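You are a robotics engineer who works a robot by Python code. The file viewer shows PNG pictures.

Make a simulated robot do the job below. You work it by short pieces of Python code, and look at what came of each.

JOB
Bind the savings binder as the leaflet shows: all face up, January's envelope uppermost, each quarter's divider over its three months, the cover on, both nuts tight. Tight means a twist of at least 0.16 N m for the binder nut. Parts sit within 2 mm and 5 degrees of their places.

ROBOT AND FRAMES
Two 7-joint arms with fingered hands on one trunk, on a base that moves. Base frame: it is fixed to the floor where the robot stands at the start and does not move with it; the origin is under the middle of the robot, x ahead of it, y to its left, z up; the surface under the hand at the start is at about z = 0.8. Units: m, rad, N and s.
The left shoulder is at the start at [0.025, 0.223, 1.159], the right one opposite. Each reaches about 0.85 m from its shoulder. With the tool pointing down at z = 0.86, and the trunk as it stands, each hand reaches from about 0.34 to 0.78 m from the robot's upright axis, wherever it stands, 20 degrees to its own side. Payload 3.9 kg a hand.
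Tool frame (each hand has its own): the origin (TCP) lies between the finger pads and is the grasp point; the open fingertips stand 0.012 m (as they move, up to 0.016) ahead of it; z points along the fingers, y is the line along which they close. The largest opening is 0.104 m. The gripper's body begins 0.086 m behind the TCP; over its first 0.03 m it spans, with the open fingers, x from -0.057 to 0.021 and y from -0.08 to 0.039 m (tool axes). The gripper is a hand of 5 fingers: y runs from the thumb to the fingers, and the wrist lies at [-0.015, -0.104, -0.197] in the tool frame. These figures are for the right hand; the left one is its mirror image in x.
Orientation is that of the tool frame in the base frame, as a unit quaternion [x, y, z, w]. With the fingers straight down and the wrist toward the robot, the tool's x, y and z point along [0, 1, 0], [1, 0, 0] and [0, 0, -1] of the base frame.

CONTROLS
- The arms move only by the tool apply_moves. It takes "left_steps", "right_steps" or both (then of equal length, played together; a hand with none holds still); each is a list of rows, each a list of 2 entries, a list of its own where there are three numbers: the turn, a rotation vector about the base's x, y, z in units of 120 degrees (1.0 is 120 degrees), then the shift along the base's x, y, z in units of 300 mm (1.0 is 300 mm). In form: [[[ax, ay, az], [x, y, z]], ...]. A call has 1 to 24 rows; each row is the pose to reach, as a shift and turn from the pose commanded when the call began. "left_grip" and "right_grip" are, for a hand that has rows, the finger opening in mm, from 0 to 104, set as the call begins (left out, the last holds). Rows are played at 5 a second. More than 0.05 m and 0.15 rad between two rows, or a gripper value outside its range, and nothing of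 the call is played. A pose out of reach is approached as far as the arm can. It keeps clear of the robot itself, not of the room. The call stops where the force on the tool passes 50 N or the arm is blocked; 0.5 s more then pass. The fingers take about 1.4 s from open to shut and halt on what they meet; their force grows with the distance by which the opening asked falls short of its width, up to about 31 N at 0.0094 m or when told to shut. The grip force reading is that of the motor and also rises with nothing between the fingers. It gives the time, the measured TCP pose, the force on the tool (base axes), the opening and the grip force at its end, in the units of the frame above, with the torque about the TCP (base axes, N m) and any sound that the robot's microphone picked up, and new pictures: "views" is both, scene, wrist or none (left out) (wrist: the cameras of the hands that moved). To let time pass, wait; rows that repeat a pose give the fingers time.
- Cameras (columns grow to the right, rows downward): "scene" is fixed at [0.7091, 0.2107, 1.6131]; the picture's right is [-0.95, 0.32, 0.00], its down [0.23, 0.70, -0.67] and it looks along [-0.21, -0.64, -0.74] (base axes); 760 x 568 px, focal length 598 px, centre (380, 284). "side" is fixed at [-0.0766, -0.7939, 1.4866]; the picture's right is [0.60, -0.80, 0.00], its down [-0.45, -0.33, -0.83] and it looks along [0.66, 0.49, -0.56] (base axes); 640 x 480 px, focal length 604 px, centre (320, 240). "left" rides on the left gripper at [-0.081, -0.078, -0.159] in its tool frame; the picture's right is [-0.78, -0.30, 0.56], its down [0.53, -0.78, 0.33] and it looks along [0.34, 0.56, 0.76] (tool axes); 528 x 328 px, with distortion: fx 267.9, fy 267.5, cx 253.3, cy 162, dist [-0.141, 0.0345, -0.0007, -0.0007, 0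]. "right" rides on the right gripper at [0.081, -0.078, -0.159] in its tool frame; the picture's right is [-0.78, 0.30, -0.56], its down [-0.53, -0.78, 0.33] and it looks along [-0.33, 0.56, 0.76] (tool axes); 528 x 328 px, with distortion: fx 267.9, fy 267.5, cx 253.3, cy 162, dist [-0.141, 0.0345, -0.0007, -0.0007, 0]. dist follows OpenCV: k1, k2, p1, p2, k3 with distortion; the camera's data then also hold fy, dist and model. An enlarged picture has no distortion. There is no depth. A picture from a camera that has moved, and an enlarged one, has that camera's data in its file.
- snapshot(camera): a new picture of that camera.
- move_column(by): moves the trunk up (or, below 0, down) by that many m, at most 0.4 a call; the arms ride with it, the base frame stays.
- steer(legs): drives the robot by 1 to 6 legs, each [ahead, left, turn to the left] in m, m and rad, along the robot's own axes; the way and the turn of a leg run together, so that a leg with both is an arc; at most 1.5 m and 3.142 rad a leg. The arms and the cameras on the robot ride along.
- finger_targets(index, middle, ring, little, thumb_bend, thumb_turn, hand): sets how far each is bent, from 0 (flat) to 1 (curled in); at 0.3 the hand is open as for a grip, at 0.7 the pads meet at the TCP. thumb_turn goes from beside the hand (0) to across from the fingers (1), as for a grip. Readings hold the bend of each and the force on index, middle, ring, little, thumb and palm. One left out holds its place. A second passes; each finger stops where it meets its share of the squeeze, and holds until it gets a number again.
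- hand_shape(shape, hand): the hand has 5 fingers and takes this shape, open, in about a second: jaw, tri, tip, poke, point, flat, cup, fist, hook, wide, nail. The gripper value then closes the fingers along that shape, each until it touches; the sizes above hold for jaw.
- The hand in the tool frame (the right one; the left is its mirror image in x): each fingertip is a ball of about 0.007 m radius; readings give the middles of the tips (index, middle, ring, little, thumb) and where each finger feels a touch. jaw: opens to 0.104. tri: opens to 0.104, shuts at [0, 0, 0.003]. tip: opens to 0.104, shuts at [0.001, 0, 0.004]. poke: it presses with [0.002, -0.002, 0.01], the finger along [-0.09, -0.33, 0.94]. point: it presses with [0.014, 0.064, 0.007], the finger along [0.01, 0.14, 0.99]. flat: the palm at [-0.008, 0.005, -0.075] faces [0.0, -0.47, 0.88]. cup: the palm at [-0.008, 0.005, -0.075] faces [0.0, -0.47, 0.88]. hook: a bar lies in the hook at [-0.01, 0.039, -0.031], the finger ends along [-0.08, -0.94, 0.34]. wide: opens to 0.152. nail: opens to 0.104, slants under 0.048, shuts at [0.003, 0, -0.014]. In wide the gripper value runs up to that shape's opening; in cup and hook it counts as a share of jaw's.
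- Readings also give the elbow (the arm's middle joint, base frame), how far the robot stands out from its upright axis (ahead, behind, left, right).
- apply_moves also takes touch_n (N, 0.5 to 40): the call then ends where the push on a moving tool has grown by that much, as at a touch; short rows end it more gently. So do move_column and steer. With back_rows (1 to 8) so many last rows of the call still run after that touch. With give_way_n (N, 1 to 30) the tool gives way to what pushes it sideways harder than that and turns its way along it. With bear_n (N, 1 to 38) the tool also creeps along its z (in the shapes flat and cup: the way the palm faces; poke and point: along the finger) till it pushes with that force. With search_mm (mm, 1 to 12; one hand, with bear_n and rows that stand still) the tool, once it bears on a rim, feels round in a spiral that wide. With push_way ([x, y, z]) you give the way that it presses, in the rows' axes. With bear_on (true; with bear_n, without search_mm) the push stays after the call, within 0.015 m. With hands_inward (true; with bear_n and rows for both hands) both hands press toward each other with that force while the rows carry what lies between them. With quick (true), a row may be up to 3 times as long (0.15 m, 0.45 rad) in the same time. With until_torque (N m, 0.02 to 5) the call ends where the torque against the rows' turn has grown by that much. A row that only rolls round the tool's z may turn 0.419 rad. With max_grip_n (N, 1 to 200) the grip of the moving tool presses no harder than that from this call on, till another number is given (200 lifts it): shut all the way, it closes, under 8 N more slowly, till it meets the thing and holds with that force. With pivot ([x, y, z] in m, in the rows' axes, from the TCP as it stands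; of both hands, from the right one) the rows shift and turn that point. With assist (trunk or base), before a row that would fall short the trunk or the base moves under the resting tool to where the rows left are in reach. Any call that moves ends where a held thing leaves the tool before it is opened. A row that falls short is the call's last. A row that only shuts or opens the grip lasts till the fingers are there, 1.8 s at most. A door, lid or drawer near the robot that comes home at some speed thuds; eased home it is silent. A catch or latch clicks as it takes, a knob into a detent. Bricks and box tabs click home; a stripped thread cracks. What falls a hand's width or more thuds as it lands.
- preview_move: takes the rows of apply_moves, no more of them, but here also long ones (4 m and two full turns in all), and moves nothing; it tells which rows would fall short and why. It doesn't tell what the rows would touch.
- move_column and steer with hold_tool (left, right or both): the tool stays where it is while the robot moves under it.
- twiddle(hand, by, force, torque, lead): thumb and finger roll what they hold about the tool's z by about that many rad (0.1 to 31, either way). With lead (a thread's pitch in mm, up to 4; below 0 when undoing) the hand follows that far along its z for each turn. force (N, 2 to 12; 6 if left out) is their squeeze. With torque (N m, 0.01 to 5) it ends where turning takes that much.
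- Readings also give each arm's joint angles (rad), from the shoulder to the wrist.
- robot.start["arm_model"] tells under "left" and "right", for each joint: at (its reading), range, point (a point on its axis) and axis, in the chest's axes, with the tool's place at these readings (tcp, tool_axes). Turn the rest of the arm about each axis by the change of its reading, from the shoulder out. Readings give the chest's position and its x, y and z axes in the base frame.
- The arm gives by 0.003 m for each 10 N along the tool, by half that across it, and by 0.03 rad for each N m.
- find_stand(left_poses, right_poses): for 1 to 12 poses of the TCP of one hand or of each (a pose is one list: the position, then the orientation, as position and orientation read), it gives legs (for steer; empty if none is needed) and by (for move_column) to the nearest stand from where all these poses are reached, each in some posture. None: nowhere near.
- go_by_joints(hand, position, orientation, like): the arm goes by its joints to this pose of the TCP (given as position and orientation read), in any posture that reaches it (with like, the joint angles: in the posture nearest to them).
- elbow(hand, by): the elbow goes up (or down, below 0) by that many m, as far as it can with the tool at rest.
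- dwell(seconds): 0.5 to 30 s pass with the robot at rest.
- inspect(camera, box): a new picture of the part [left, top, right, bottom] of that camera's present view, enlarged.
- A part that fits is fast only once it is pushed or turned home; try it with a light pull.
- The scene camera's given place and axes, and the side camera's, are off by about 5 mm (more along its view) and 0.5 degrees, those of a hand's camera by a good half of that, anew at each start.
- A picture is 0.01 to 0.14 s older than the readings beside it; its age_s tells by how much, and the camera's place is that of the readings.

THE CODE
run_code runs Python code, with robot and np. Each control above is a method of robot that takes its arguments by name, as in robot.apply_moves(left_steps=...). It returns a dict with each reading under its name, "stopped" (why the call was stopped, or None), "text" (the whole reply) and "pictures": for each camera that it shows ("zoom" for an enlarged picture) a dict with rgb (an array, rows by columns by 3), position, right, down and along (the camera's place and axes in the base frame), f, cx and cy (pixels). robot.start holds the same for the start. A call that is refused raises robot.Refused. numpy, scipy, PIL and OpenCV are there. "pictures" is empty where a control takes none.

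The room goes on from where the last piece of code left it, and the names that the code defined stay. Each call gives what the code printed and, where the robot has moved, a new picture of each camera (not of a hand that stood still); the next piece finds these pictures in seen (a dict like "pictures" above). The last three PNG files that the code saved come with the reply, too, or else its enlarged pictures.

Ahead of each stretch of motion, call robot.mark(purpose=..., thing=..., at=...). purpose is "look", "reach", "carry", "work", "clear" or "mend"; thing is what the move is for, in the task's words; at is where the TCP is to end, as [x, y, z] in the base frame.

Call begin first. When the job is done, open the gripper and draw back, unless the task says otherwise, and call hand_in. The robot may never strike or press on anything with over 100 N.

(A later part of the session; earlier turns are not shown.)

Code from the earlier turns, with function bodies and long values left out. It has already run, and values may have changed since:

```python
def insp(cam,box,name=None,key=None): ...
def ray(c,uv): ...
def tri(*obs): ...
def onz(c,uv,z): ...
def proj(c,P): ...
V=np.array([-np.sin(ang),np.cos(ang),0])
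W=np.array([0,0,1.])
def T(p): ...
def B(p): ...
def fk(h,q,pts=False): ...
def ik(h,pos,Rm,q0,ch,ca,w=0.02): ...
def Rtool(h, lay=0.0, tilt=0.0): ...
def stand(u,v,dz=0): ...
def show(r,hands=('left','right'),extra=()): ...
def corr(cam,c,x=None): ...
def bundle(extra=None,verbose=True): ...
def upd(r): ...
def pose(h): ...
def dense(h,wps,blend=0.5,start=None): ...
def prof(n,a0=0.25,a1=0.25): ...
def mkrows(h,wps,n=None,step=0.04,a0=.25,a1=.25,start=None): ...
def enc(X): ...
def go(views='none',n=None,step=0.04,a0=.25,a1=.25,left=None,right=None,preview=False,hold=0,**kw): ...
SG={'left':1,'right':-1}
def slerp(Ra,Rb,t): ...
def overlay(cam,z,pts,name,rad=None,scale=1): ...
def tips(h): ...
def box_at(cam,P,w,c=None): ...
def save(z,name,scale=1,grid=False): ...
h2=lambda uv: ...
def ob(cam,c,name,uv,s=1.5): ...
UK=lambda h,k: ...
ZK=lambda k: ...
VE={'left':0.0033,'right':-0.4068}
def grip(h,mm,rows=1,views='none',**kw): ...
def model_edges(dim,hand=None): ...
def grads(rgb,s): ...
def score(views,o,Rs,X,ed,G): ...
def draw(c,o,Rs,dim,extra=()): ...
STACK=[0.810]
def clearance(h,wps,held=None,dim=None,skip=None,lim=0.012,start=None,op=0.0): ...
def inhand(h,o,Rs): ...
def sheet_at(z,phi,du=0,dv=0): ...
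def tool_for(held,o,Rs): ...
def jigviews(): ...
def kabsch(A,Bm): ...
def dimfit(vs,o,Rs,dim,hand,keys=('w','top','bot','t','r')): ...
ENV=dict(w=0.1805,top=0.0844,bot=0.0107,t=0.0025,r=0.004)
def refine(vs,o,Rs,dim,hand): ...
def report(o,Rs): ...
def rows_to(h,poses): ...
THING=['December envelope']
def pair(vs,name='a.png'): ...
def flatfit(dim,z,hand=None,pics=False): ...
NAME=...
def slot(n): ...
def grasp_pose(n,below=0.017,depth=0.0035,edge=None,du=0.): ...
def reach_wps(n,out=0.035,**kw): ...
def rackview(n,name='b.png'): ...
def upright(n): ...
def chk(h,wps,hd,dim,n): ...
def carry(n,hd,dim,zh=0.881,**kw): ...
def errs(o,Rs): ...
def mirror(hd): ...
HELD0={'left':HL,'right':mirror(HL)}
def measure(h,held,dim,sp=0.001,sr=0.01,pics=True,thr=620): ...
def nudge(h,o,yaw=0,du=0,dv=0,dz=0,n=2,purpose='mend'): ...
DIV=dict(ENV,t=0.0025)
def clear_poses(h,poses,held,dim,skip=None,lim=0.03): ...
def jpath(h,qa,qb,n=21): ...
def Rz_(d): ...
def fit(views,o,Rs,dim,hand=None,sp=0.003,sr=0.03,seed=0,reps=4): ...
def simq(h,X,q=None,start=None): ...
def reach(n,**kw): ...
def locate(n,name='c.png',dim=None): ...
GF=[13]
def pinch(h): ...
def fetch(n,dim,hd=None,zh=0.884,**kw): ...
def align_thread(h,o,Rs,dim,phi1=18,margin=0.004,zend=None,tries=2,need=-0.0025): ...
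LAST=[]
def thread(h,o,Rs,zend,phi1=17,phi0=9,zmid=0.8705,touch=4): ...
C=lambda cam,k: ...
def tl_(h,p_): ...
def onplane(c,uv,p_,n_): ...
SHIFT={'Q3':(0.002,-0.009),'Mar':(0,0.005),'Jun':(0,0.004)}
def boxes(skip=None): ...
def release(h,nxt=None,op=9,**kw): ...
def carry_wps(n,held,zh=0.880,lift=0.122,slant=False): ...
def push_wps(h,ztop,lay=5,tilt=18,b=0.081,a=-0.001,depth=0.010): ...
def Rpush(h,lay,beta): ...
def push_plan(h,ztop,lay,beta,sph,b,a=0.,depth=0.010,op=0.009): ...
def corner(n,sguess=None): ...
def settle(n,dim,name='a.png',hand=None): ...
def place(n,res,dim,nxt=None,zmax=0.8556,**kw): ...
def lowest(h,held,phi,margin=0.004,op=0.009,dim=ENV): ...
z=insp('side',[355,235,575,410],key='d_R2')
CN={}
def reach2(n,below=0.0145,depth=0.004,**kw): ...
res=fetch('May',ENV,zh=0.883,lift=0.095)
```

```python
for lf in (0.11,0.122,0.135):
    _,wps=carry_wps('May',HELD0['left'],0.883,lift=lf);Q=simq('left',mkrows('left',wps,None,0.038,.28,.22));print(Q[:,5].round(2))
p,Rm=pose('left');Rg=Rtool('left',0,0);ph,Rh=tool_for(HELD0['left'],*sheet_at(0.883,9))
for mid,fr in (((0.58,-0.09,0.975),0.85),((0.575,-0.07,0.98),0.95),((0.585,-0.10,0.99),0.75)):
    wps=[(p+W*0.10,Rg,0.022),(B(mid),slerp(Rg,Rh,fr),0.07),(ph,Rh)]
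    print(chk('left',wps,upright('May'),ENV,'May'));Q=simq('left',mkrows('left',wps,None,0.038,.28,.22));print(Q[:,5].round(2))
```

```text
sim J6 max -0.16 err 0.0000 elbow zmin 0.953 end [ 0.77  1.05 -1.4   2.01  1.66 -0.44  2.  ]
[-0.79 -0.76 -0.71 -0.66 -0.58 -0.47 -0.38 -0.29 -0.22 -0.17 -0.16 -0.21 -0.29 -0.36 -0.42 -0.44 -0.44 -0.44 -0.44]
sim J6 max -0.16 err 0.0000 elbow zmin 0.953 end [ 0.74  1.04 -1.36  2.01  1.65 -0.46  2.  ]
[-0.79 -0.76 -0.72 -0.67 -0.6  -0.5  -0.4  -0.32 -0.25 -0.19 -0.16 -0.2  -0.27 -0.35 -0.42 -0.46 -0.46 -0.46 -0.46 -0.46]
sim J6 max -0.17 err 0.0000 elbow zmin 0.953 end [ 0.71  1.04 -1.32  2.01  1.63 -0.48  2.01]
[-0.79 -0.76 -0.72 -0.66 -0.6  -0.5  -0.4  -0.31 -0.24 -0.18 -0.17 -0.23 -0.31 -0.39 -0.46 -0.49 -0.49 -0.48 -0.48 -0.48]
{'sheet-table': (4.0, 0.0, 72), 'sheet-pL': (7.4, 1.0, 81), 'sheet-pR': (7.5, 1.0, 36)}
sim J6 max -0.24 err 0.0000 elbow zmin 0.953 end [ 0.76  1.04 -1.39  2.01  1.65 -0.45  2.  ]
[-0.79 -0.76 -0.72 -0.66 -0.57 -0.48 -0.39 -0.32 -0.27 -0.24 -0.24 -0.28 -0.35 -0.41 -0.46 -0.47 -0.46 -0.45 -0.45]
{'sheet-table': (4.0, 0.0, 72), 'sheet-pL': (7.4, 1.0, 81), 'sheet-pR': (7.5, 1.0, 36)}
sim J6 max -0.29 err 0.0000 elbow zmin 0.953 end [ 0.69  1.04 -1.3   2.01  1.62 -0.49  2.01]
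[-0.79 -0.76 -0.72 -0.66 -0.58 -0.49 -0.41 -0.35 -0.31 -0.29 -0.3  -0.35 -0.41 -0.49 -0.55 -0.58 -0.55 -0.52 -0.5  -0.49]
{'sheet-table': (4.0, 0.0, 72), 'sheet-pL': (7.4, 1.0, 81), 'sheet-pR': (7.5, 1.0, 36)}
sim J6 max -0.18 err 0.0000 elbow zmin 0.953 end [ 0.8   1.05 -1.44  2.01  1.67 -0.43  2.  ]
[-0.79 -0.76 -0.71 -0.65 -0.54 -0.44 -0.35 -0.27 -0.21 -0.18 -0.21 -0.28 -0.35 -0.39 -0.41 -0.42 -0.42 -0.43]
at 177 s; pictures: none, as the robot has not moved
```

```python
def carry_wps(n,held,zh=0.880,lift=0.122,slant=False,fr=1.0,um=0.572,out=0.045):
    h,k=slot(n);p,Rm=pose(h);Rg=Rtool(h,0,0);ph,Rh=tool_for(held,*sheet_at(zh,9));t=T(p)
    z1=t[2]+lift
    first=[(p+W*lift,Rg,0.022)]
    if slant:
        first=[(p+B([-.003,0,.010]),Rtool(h,-1.5,0),0.005),(p+B([-.009,0,.023]),Rtool(h,-3.5,0),0.006),(p+B([-.016,0,.055]),Rtool(h,-2,0),0.015),(p+B([-.02,0,lift-0.008]),Rg,0.022)]
    return h,first+[(B([um,T(ph)[1]+SG[h]*out,min(z1-0.004,1.0)]),slerp(Rg,Rh,fr),0.06),(ph+W*0.025,Rh,0.02),(ph,Rh)]
res=fetch('May',ENV,zh=0.883,lift=0.10)
if res: ok=place('May',res,ENV,None)
```

```text
clear {'sheet-table': (4.0, 0.0, 72), 'sheet-pL': (7.4, 1.0, 81), 'sheet-pR': (7.5, 1.0, 36)}
sim J6 max -0.29 err 0.0000 elbow zmin 0.953 end [ 0.68  1.03 -1.28  2.01  1.62 -0.49  2.01]
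pinch [6.3, 2.7, 3.9, 0.0, 11.1, 0.0] 0.0008 [[-0.0061, 0.0003, 0.0044], [0.0114, 0.0005, 0.0036], [0.0277, 0.0007, 0.0006], None, [-0.0003, -0.0026, 0.002]] None
t 182.9 stopped None
left T [ 0.5389 -0.1169  0.8922] q [-0.212, -0.672, 0.708, 0.046] F [-0.3 -0.6 -0.4] M [0.05 0.01 0.02] open 0.0002 gf 13.0 ff [8.2, 2.0, 1.8, 0.0, 11.5, 0.0]
   j [0.799, 1.045, -1.435, 2.007, 1.686, -0.422, 1.976] elb [0.335 0.317 1.095]
[[-0.0074, 0.0001, 0.0036], [0.0112, -0.0001, 0.0032], [0.0265, 0.0005, 0.0001], None, [-0.0001, -0.0033, 0.0034]]
[[-0.0062, 0.0051, 0.0039], [0.0106, 0.0062, 0.0023], [0.0273, 0.0057, -0.0002], [0.043, 0.0019, -0.013], [0.0001, -0.008, 0.0032]]
score 1009 holes-posts mm L [-0.5 -0.8 12.7] R [-1.2 -0.7 12.5] phi 12.3 psi 0.1 yaw -0.5
(array([ 0.0735, -0.0025,  0.083 ]), array([[-0.9989, -0.0389, -0.0254],
       [ 0.0254,  0.0004, -0.9997],
       [ 0.0389, -0.9992,  0.0006]]))
score 1035 holes-posts mm L [-0.8  0.3  6.4] R [-0.9  0.3  6.2] phi 8.6 psi 0.1 yaw -0.1
 in-hand change mm [-1.3  0.3 -0.5] deg [-0.1  0.3 -0.3] [-0.0062, 0.0051, 0.0039]
zend 0.855
t 186.3 stopped None
left T [ 0.5363 -0.1144  0.8769] q [-0.247, -0.657, 0.713, -0.001] F [-0.5  0.7  0.1] M [ 0.04 -0.01 -0.02] open 0.0002 gf 12.7 ff [8.4, 2.1, 1.8, 0.0, 12.0, 0.0]
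   j [0.735, 1.045, -1.443, 1.998, 1.592, -0.298, 1.922] elb [0.324 0.317 1.089]
score 916 holes-posts mm L [ -0.5   0.1 -10. ] R [ -0.8   0.2 -10. ] phi 19.1 psi -0.0 yaw -0.2
threaded True
clear {}
t 188.7 stopped None
left T [ 0.5539 -0.0725  0.8815] q [-0.247, -0.657, 0.713, 0.0] F [-0.8  0.1  0.1] M [ 0.01 -0.02 -0.02] open 0.0073 gf 0.0 ff [0.0, 0.0, 0.0, 0.1, 0.1, 0.1]
   j [0.658, 1.108, -1.295, 1.929, 1.936, -0.408, 1.566] elb [0.307 0.329 1.093]
lying: score 997 mid z 0.8356 holes-posts mm L [ -1.2   0.6 -29.4] R [  0.2   0.7 -29.4] phi -0.0 psi -0.0 yaw 1.1
May stack top 0.8370 centre off [-0.5  1.3]
at 189 s; pictures: scene, left, side, c.png, a.png
```

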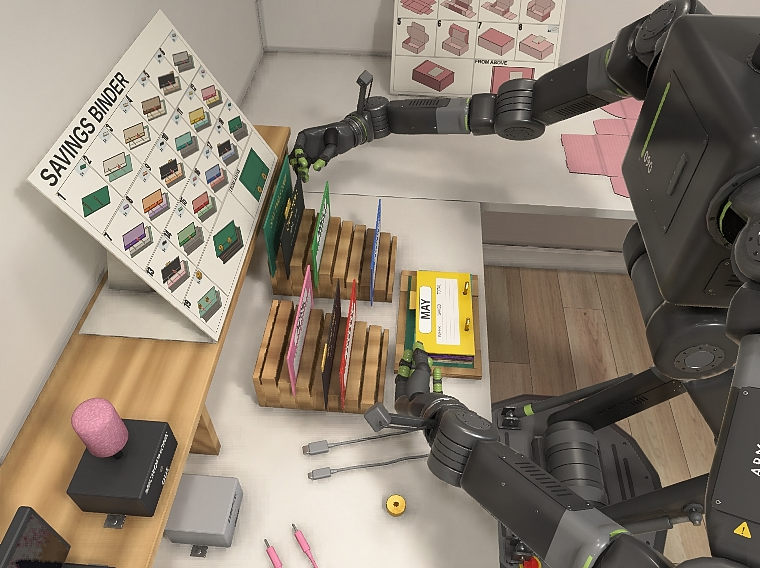

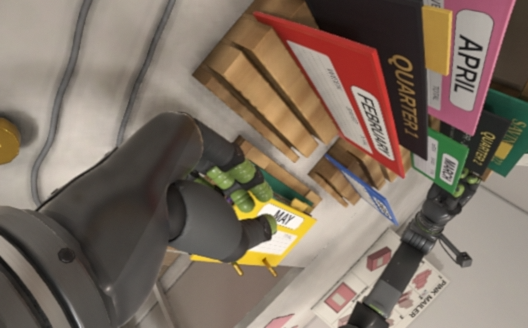

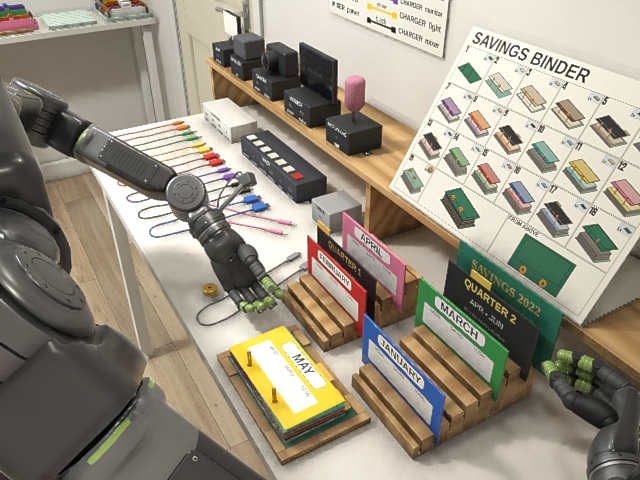

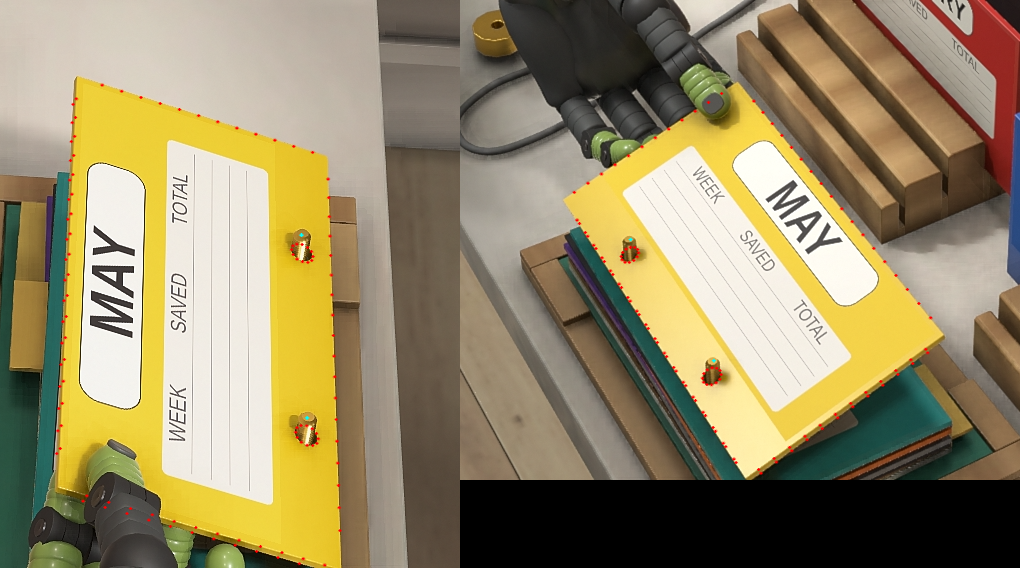

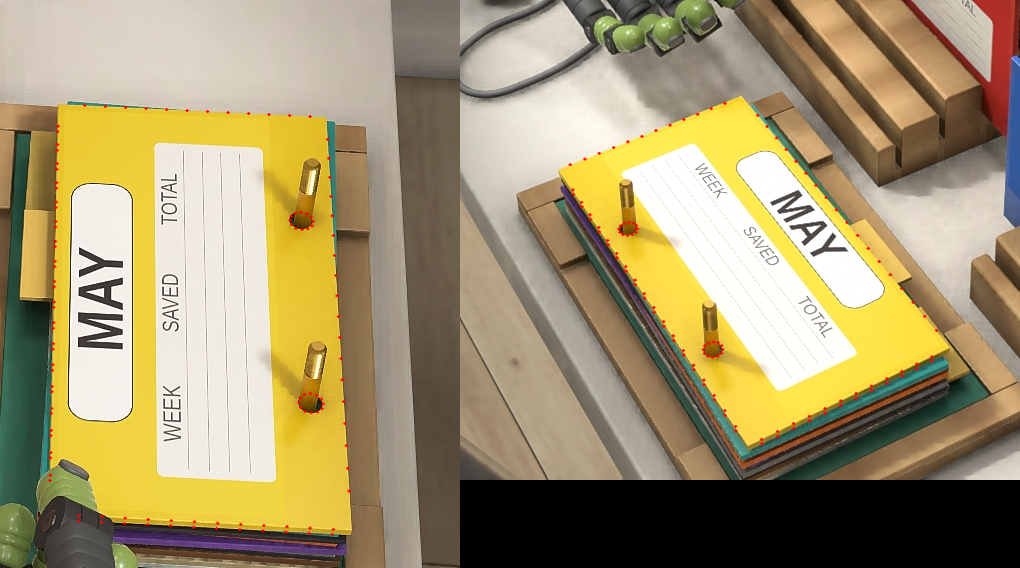

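```python
def lowest(h,held,phi,margin=0.002,op=0.008,dim=ENV):
    z=0.863
    while z-0.0005>STACK[0]+0.0015+dim['bot']*np.sin(np.deg2rad(phi))+0.0008 and z>0.8503:
        pz,Rz=tool_for(held,*sheet_at(z-0.0005,phi));w=[(pz+V*SG[h]*0.03,Rz)]
        c=clearance(h,w,start=(pz,Rz),lim=margin,op=op);c2=clearance(h,w,start=(pz,Rz),lim=0.001,op=-0.002)
        if [k for k in c if k.split('-')[1] in('jig','table','nut1','nut2')] or 'hand-stack' in c2:break
        z-=0.0005
    return round(z,4)
for st in (0.837,0.842,0.845,0.848,0.851):
    s0=STACK[0];STACK[0]=st;print(st,lowest('left',LAST[2],20),lowest('right',HELD0['right'],20));STACK[0]=s0
r=reach2('Apr',below=0.0135,depth=0.003)
```

```text
0.837 0.8505 0.85
0.842 0.8555 0.855
0.845 0.8585 0.858
0.848 0.8615 0.861
0.851 0.863 0.863
clear {}
sim J6 max -0.36 err 0.0000 elbow zmin 0.971 end [ 0.41  0.58 -0.44  1.21  2.4  -0.79 -0.2 ]
t 192.6 stopped None
left T [ 0.7284 -0.0091  0.9268] q [-0.588, -0.394, 0.589, -0.39] F [ 1.1  0.9 -0.2] M [-0.02  0.    0.  ] open 0.0085 gf 0.0 ff [0.0, 0.1, 0.0, 0.1, 0.1, 0.0]
   j [0.398, 0.571, -0.398, 1.218, 2.344, -0.81, -0.171] elb [0.327 0.214 0.968]
err [-0.1939 -0.6377 -0.3   ]
at 193 s; pictures: scene, left, side, b.png
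```

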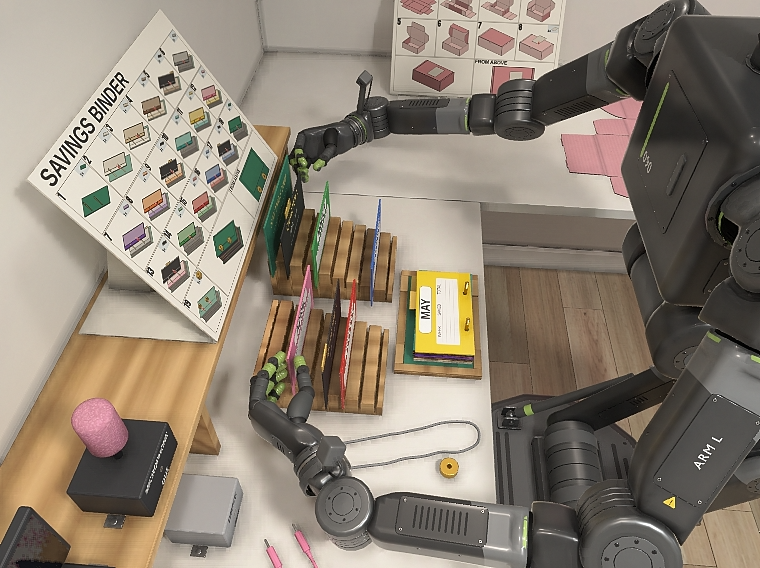

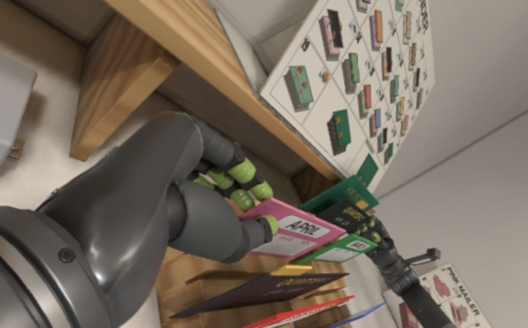

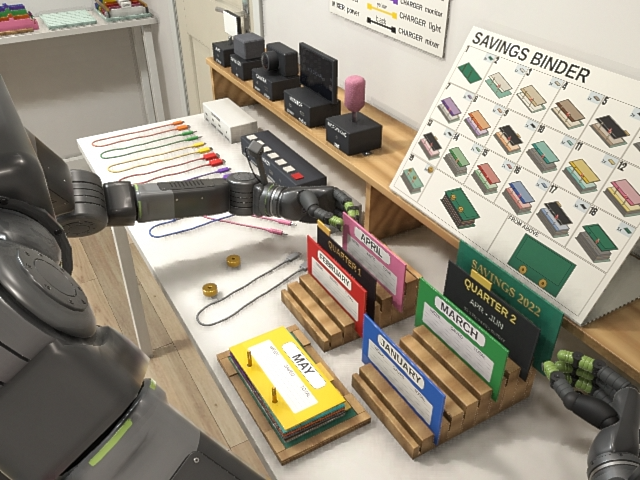

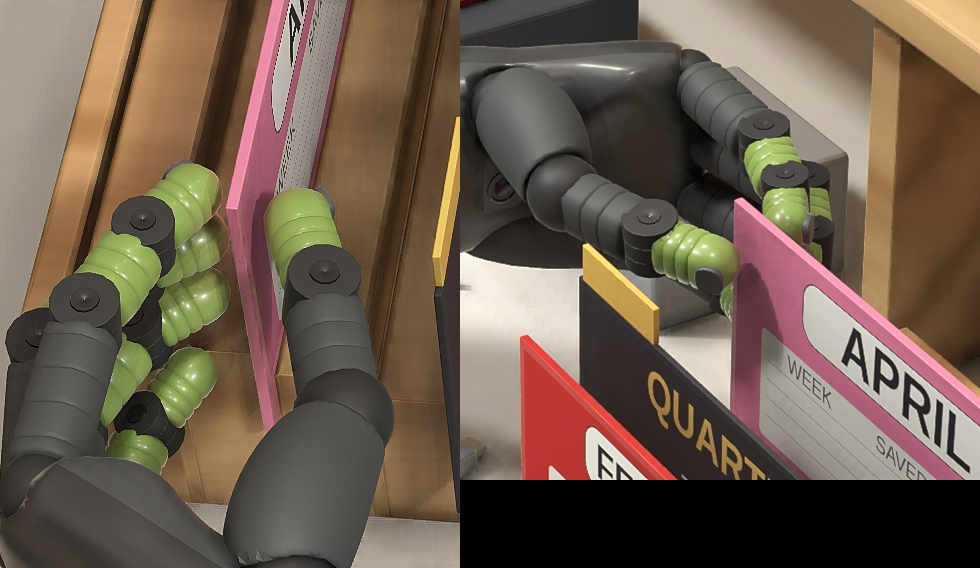

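```python
for st,ph_ in ((0.840,22),(0.842,24),(0.845,24),(0.848,25),(0.851,27)):
    s0=STACK[0];STACK[0]=st;print(st,ph_,lowest('left',LAST[2],ph_),lowest('right',HELD0['right'],ph_));STACK[0]=s0
HELD0['left']=(np.array([0.073,-0.004,0.084]),slerp(HELD0['left'][1],LAST[2][1],0.5))
res=fetch('Apr',ENV,zh=0.883,lift=0.115)
if res: ok=place('Apr',res,ENV,'Feb',phi1=20)
```

```text
0.84 22 0.852 0.8515
0.842 24 0.8525 0.852
0.845 24 0.8555 0.855
0.848 25 0.858 0.857
0.851 27 0.859 0.8585
clear {}
sim J6 max -0.41 err 0.0000 elbow zmin 0.968 end [ 0.74  1.04 -1.35  2.01  1.66 -0.47  2.02]
pinch [7.3, 2.4, 4.5, 0.0, 12.6, 0.1] 0.0 [[-0.0069, -0.0005, 0.0039], [0.0115, -0.0001, 0.003], [0.0279, -0.0006, 0.0011], None, [-0.0002, -0.0035, 0.0032]] None
t 198.6 stopped None
left T [ 0.539  -0.1164  0.8945] q [-0.199, -0.676, 0.708, 0.049] F [ 0.1 -0.3  0. ] M [ 0.03 -0.03  0.02] open 0.0 gf 12.5 ff [9.0, 1.1, 2.6, 0.1, 12.6, 0.0]
   j [0.794, 1.049, -1.421, 2.016, 1.667, -0.435, 2.025] elb [0.335 0.313 1.092]
[[-0.0067, 0.0008, 0.0052], [0.0101, -0.0007, 0.0038], [0.027, -0.0023, 0.0001], None, [-0.0006, -0.0032, 0.0028]]
[[-0.0064, 0.0047, 0.0052], [0.0103, 0.0056, 0.0047], [0.0273, 0.0028, 0.0002], [0.0429, 0.0015, -0.0122], [-0.0011, -0.0081, 0.0032]]
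score 919 holes-posts mm L [-0.3 -4.1 20.8] R [ 1.2 -4.  22.5] phi 7.4 psi -1.3 yaw 1.1
(array([ 0.0723, -0.0073,  0.0858]), array([[-0.9958, -0.0205, -0.0888],
       [ 0.0884,  0.0197, -0.9959],
       [ 0.0221, -0.9996, -0.0178]]))
score 966 holes-posts mm L [-0.7 -0.3  6.8] R [-0.8 -0.2  7. ] phi 8.8 psi -0.1 yaw -0.1
 in-hand change mm [ 0.2 -0.6  0.2] deg [ 0.  -0.  -0.2] [-0.0064, 0.0047, 0.0052]
zend 0.85
t 201.8 stopped None
left T [ 0.5355 -0.1138  0.8734] q [-0.282, -0.654, 0.702, -0.022] F [ 0.5 -0.4  0.2] M [ 0.02 -0.02  0.02] open 0.0 gf 13.1 ff [9.0, 1.2, 2.6, 0.1, 12.5, 0.0]
   j [0.721, 1.047, -1.436, 2.009, 1.471, -0.281, 1.95] elb [0.323 0.315 1.084]
score 828 holes-posts mm L [ -0.9  -0.3 -14.3] R [ -0.9  -0.2 -14.6] phi 19.7 psi 0.3 yaw -0.0
threaded True
clear {}
sim J6 max -0.28 err 0.0000 elbow zmin 0.965 end [ 0.15  0.67 -0.27  1.33  2.45 -0.89 -0.28]
t 206.0 stopped None
left T [0.6575 0.0435 0.9006] q [-0.588, -0.388, 0.591, -0.393] F [ 0.4 -0.3  0. ] M [-0.01  0.04  0.01] open 0.0092 gf 0.2 ff [0.1, 0.0, 0.0, 0.1, 0.0, 0.0]
   j [0.157, 0.658, -0.251, 1.312, 2.438, -0.915, -0.276] elb [0.262 0.239 0.962]
lying: score 929 mid z 0.8385 holes-posts mm L [ -1.3  -0.3 -26.6] R [ -0.3  -0.2 -26.5] phi -0.0 psi -0.0 yaw 0.7
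Apr stack top 0.8399 centre off [-0.8  0.2]
at 206 s; pictures: scene, left, side, c.png, a.png
```

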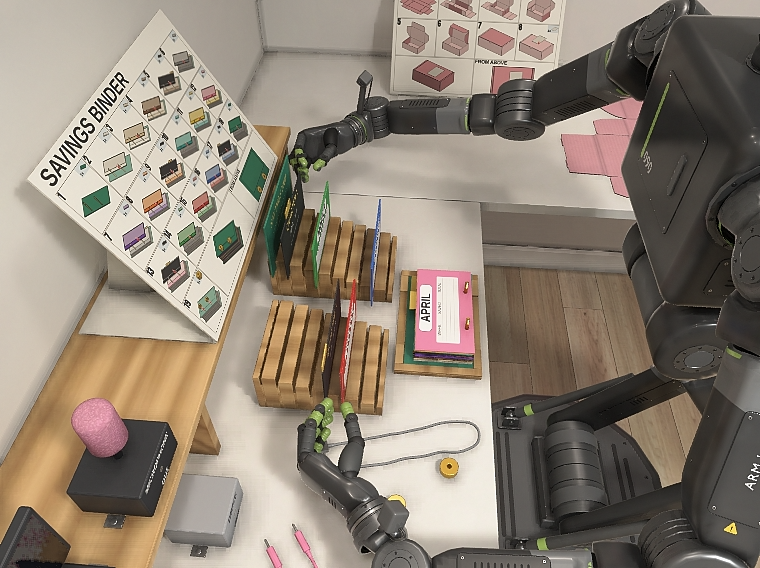

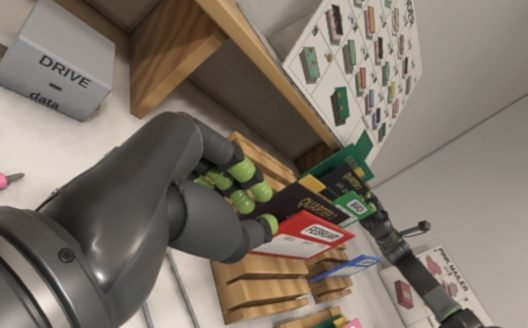

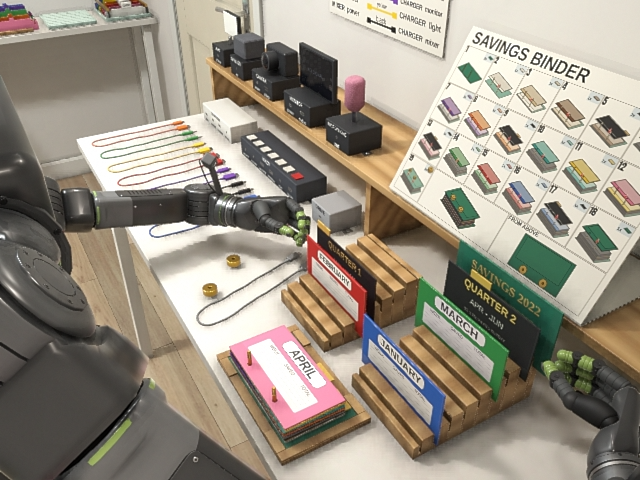

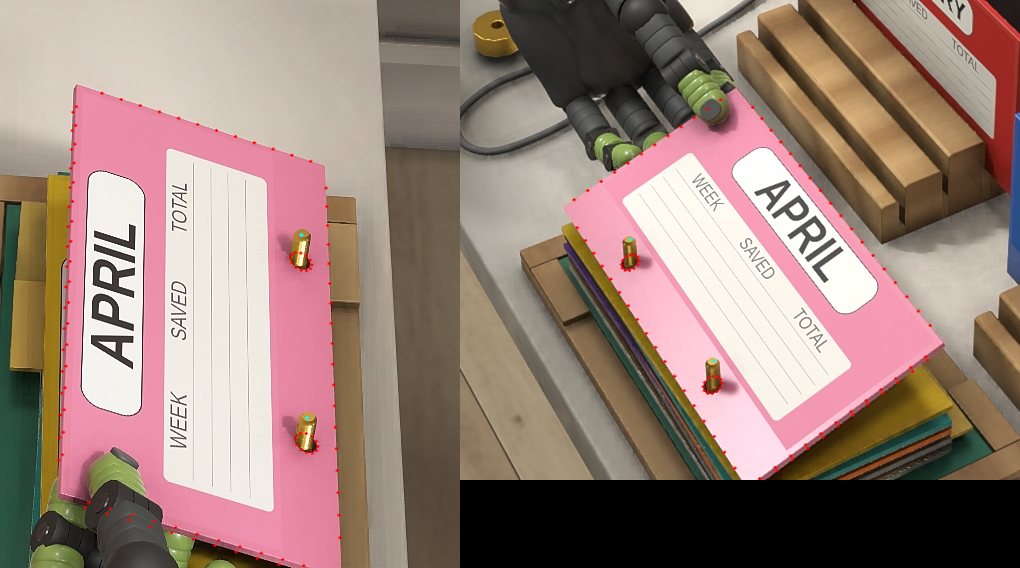

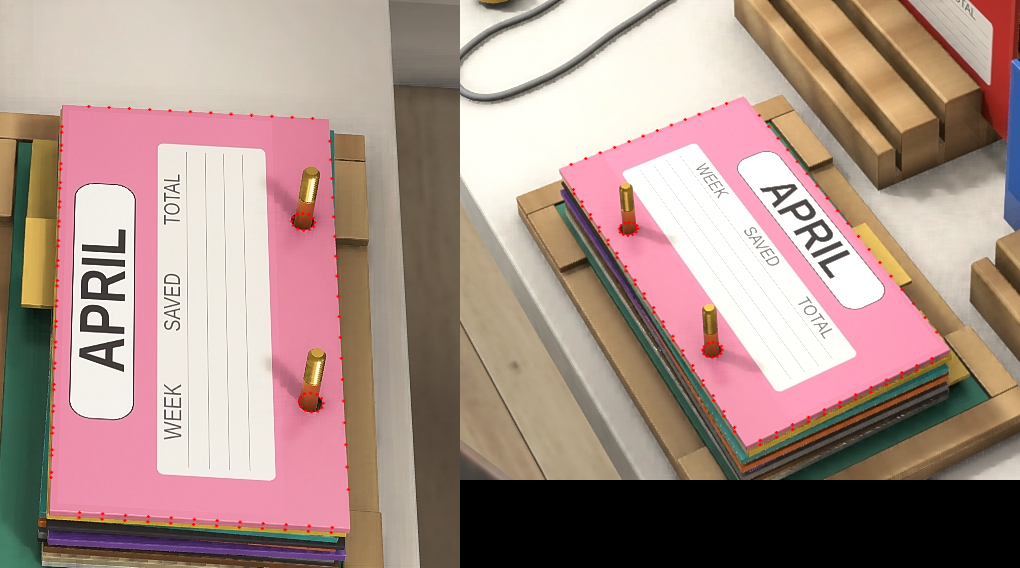

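```python
GF[0]=11
THING[0]=NAME['Q2'];h='right'
pg,Rg=B([0.7750,-0.4045+0.003,0.9356]),Rtool('right',0,0)
wps=[(pg-V*0.033,Rg,0.006),(pg,Rg)]
print(clearance(h,wps,skip='Q2',op=0.009,lim=0.008))
robot.mark(purpose='reach',thing=THING[0],at=pg.tolist())
r=go(right=wps,n=8,a0=.2,a1=.4,touch_n=6);show(r,(h,));print('err',T(pose(h)[0]-pg)*1000,r.get('right_touch'))
rackview('Q2')
```

```text
{'hand-shelf': (-1.0, 0.53, 4), 'hand-legR': (7.7, 0.32, 10), 'hand-Cov': (-8.0, 0.85, 6)}
t 208.7 stopped None
right T [ 0.7739 -0.402   0.9352] q [0.587, 0.391, 0.59, -0.392] F [-0.3 -1.9  0.3] M [-0.02  0.   -0.02] open 0.009 gf 0.1 ff [0.0, 1.5, 0.0, 0.1, 0.0, 0.1]
   j [0.6, 0.522, -0.361, 0.871, 2.325, -1.025, -0.215] elb [ 0.377 -0.561  0.989]
err [-1.1216 -0.495  -0.4   ] [None, [-0.0106, 0.0273, 0.0015], None, None, None]
at 209 s; pictures: scene, right, side, b.png
```

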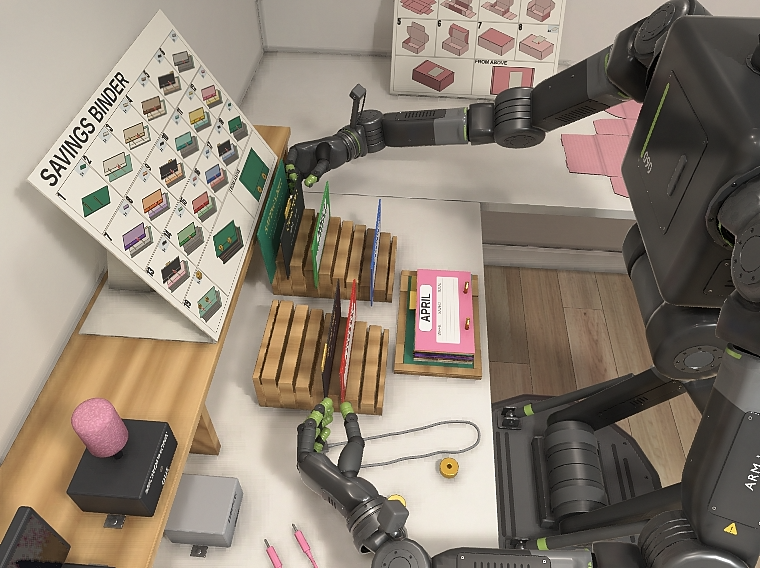

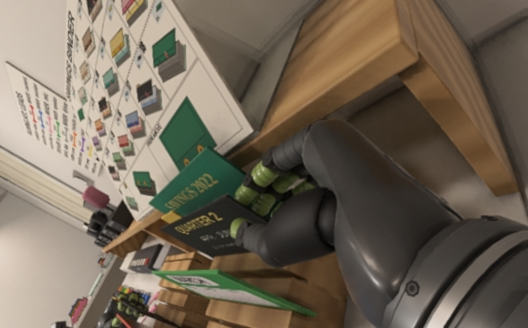

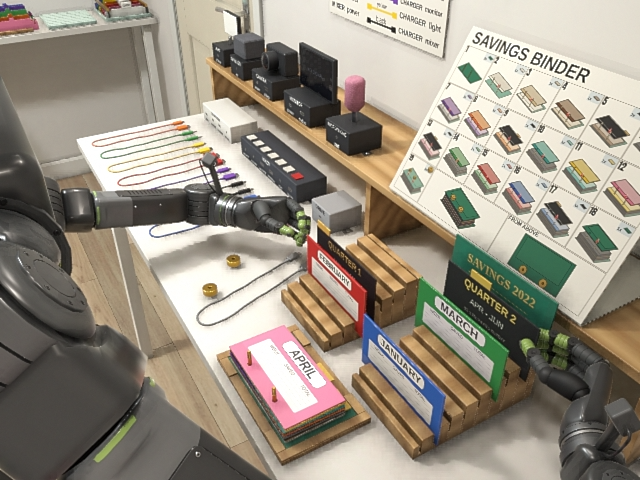

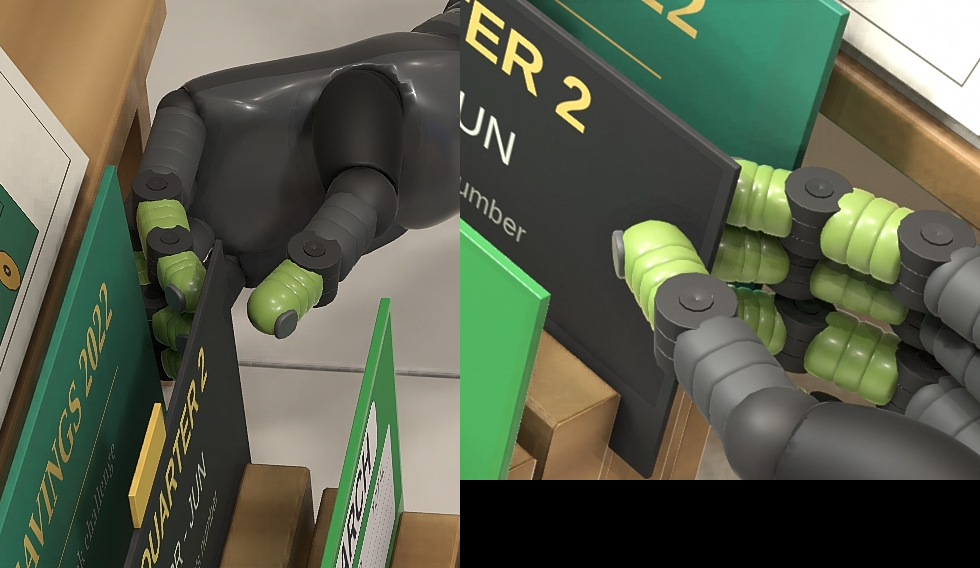

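```python
SHIFT['Cov']=(0.001,0.016)
hd=(HELD0['right'][0]+np.array([0.006,0.003,0]),HELD0['right'][1])
res=fetch('Q2',DIV,hd=hd,zh=0.885,slant=True)
if res: ok=place('Q2',res,DIV,None,phi1=24)
```

```text
clear {}
sim J6 max -0.56 err 0.0000 elbow zmin 0.990 end [ 0.52  1.13 -1.1   2.    1.83 -0.56  1.75]
pinch [3.4, 2.2, 3.0, 0.0, 7.2, 0.0] 0.0 [[0.0062, 0.0, 0.0037], [-0.0115, 0.0014, 0.0037], [-0.0284, 0.001, 0.0008], None, [0.0002, -0.002, 0.0033]] None
t 214.7 stopped None
right T [ 0.5287 -0.2864  0.8981] q [0.7, -0.06, 0.235, -0.671] F [ 0.8 -0.4 -0.6] M [-0.03  0.01 -0.01] open 0.0 gf 11.1 ff [5.7, 2.2, 1.4, 0.0, 8.9, 0.1]
   j [0.527, 1.131, -1.108, 2.018, 1.805, -0.552, 1.778] elb [ 0.288 -0.692  1.09 ]
[[0.0068, 0.0017, 0.0043], [-0.0104, -0.0006, 0.0047], [-0.026, -0.0028, -0.0004], None, [0.0001, -0.0017, 0.0022]]
[[0.0065, 0.0059, 0.0042], [-0.011, 0.0039, 0.0039], [-0.0266, 0.0019, -0.0001], [-0.0433, 0.0027, -0.0122], [-0.0005, -0.0073, 0.0024]]
score 865 holes-posts mm L [-5.7  0.3 22.7] R [-3.7  0.5 25. ] phi 5.0 psi -1.7 yaw 1.5
(array([-0.0661, -0.0064,  0.0839]), array([[ 0.9853, -0.057 ,  0.1612],
       [ 0.163 ,  0.0279, -0.9862],
       [ 0.0517,  0.998 ,  0.0368]]))
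score 837 holes-posts mm L [ 0.1 -0.5  7.5] R [ 0.3 -0.4  7.1] phi 8.8 psi 0.2 yaw 0.2
 in-hand change mm [-1.2 -1.6  0.1] deg [ 0.3 -0.   0.1] [0.0065, 0.0059, 0.0042]
zend 0.8535
t 218.2 stopped None
right T [ 0.5255 -0.2888  0.8801] q [0.688, 0.051, 0.351, -0.634] F [0.7 0.1 0. ] M [-0.04 -0.02 -0.01] open 0.0 gf 10.8 ff [5.5, 2.8, 0.7, 0.1, 8.8, 0.1]
   j [0.284, 1.105, -0.99, 1.995, 1.897, -0.305, 1.293] elb [ 0.255 -0.689  1.067]
score 708 holes-posts mm L [ -0.9  -0.6 -13.9] R [ -0.8  -0.5 -13.3] phi 25.5 psi -0.4 yaw 0.1
threaded True
clear {}
t 220.7 stopped None
right T [ 0.5451 -0.33    0.8834] q [0.688, 0.054, 0.351, -0.633] F [ 0.2 -0.3  0.3] M [ 0.01 -0.01 -0.03] open 0.009 gf 0.0 ff [0.1, 0.0, 0.0, 0.0, 0.0, 0.0]
   j [0.19, 1.131, -0.81, 1.915, 2.119, -0.442, 1.073] elb [ 0.242 -0.695  1.072]
lying: score 902 mid z 0.8411 holes-posts mm L [ -1.3  -0.5 -24. ] R [ -1.4  -0.4 -24. ] phi -0.2 psi -0.0 yaw -0.1
Q2 stack top 0.8421 centre off [-1.4 -0.5]
at 221 s; pictures: scene, right, side, c.png, a.png
```

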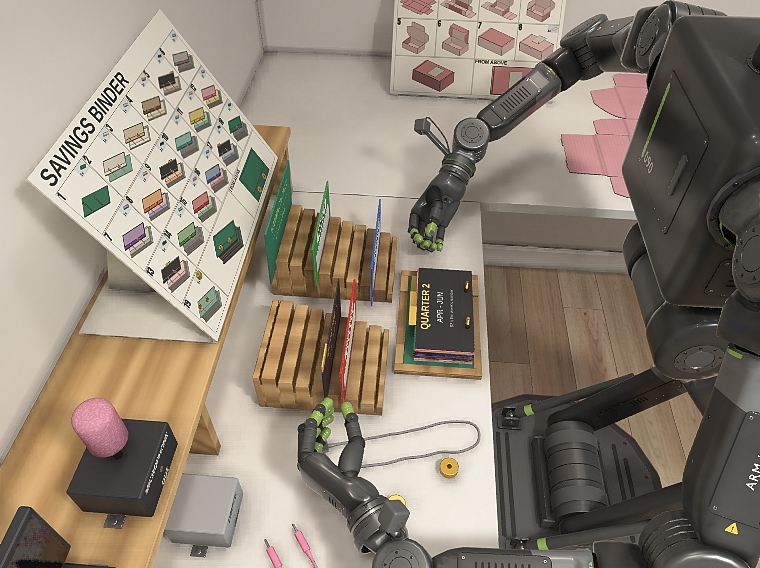

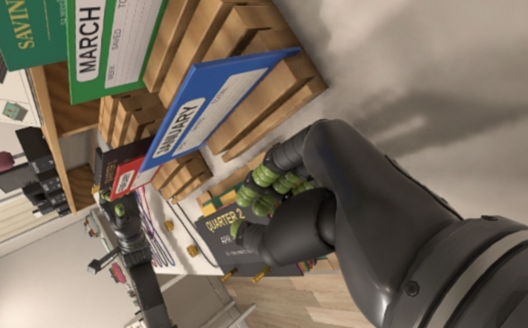

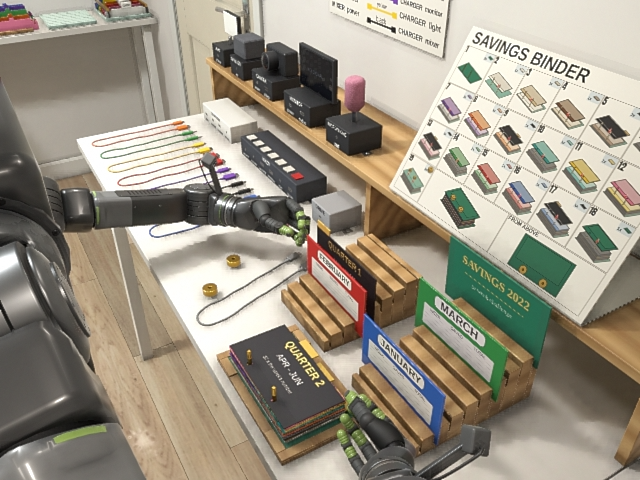

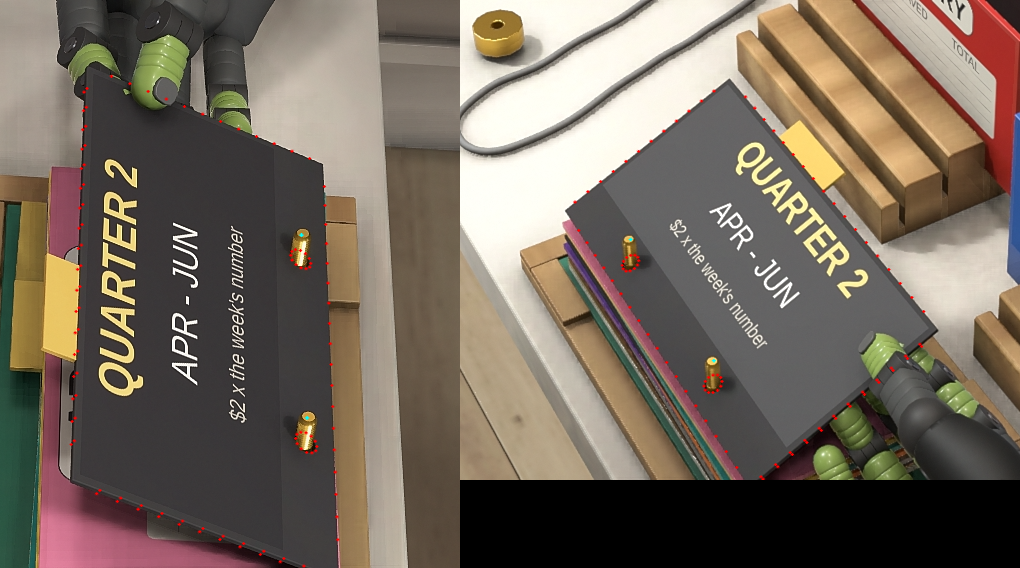

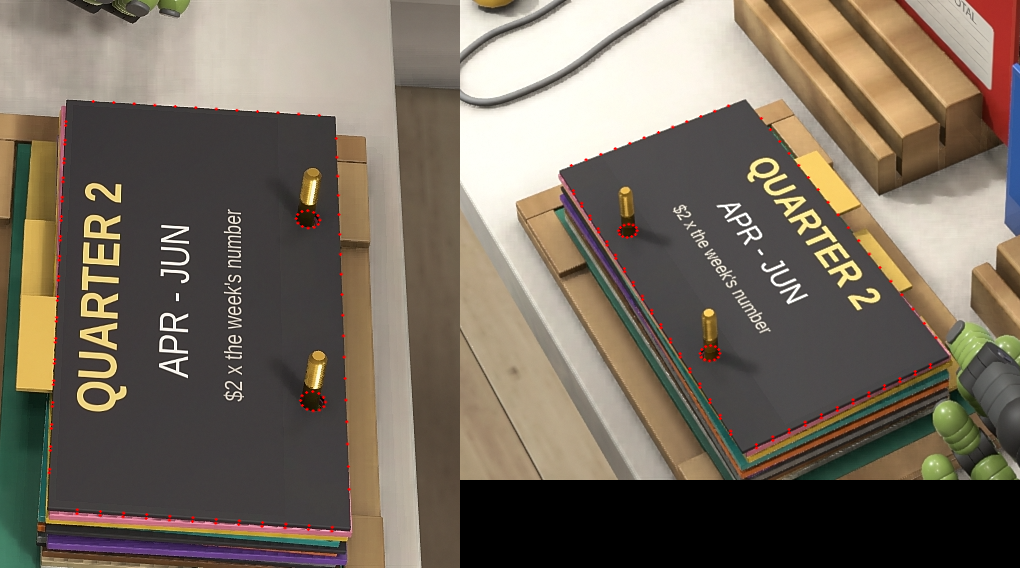

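```python
GF[0]=13
r=reach2('Mar',below=0.013,depth=0.002)
```

```text
clear {}
sim J6 max -0.45 err 0.0000 elbow zmin 0.972 end [ 0.41  0.58 -0.3   1.11  2.32 -0.96 -0.18]
t 224.5 stopped None
right T [ 0.726  -0.4012  0.9284] q [0.586, 0.392, 0.589, -0.394] F [-0.4  0.5  0.4] M [ 0.04 -0.03  0.01] open 0.0091 gf 0.1 ff [0.1, 0.0, 0.0, 0.1, 0.0, 0.1]
   j [0.405, 0.578, -0.286, 1.117, 2.314, -0.967, -0.169] elb [ 0.328 -0.579  0.972]
err [-1.088  -1.6514  0.8   ]
at 225 s; pictures: scene, right, side, b.png
```

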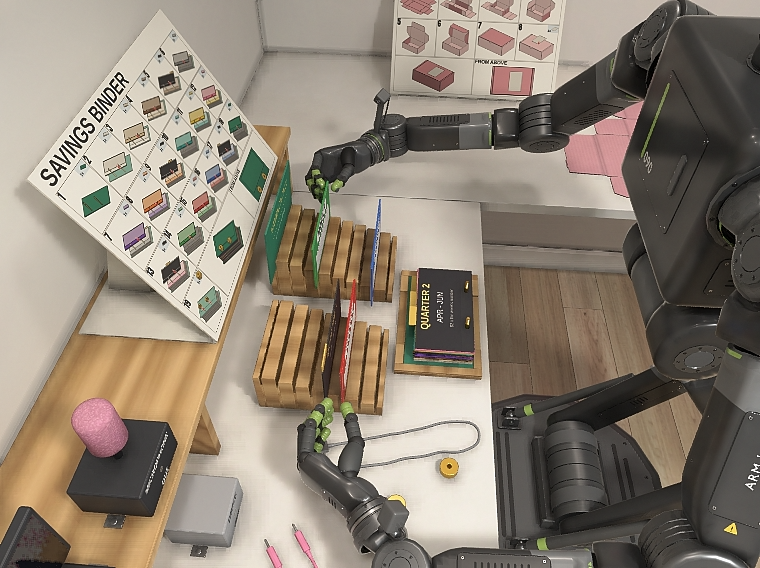

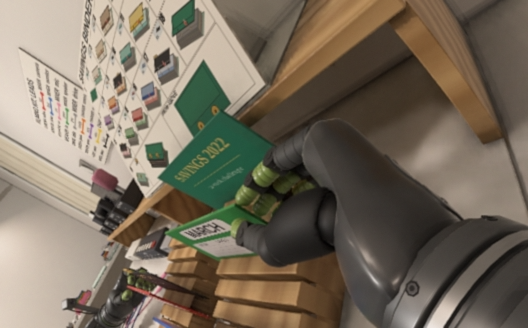

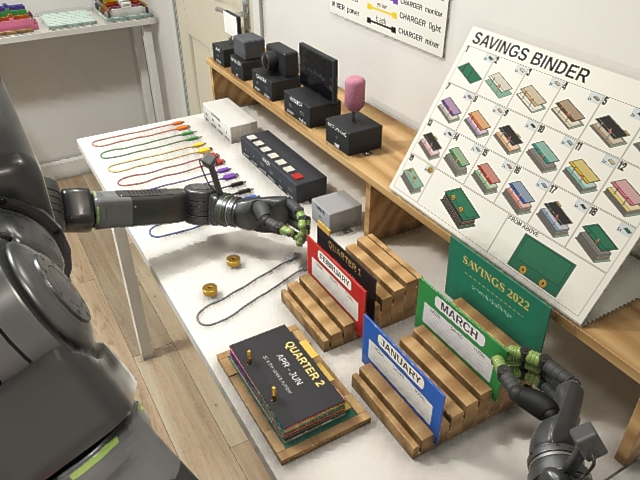

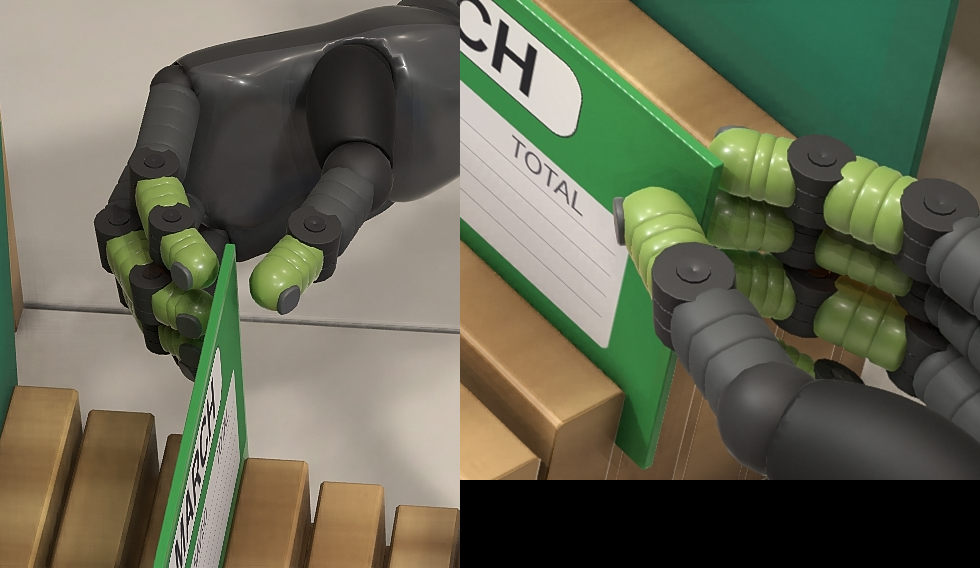

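```python
p,Rm=pose('right');robot.mark(purpose='reach',thing=THING[0],at=(p+V*0.002).tolist())
r=go(right=[(p+V*0.002,Rm)],n=1);print(T(pose('right')[0]))
res=fetch('Mar',ENV,hd=(HELD0['right'][0]+[-0.002,0,0.001],HELD0['right'][1]),zh=0.882,lift=0.11)
if res: ok=place('Mar',res,ENV,'Jan',phi1=22.5)
```

```text
[ 0.7266 -0.4001  0.9281]
clear {'sheet-pL': (7.8, 1.0, 81), 'sheet-pR': (8.9, 1.0, 36)}
sim J6 max -0.60 err 0.0000 elbow zmin 0.973 end [ 0.47  1.09 -1.02  1.97  1.82 -0.61  1.73]
pinch [2.3, 1.8, 3.0, 0.1, 5.6, 0.1] 0.0005 [[0.0057, 0.0002, 0.0037], [-0.0113, 0.0008, 0.0038], [-0.0279, 0.0014, 0.0014], None, [0.0004, -0.0021, 0.003]] None
NO GRIP
at 226 s; pictures: scene, right, side
```

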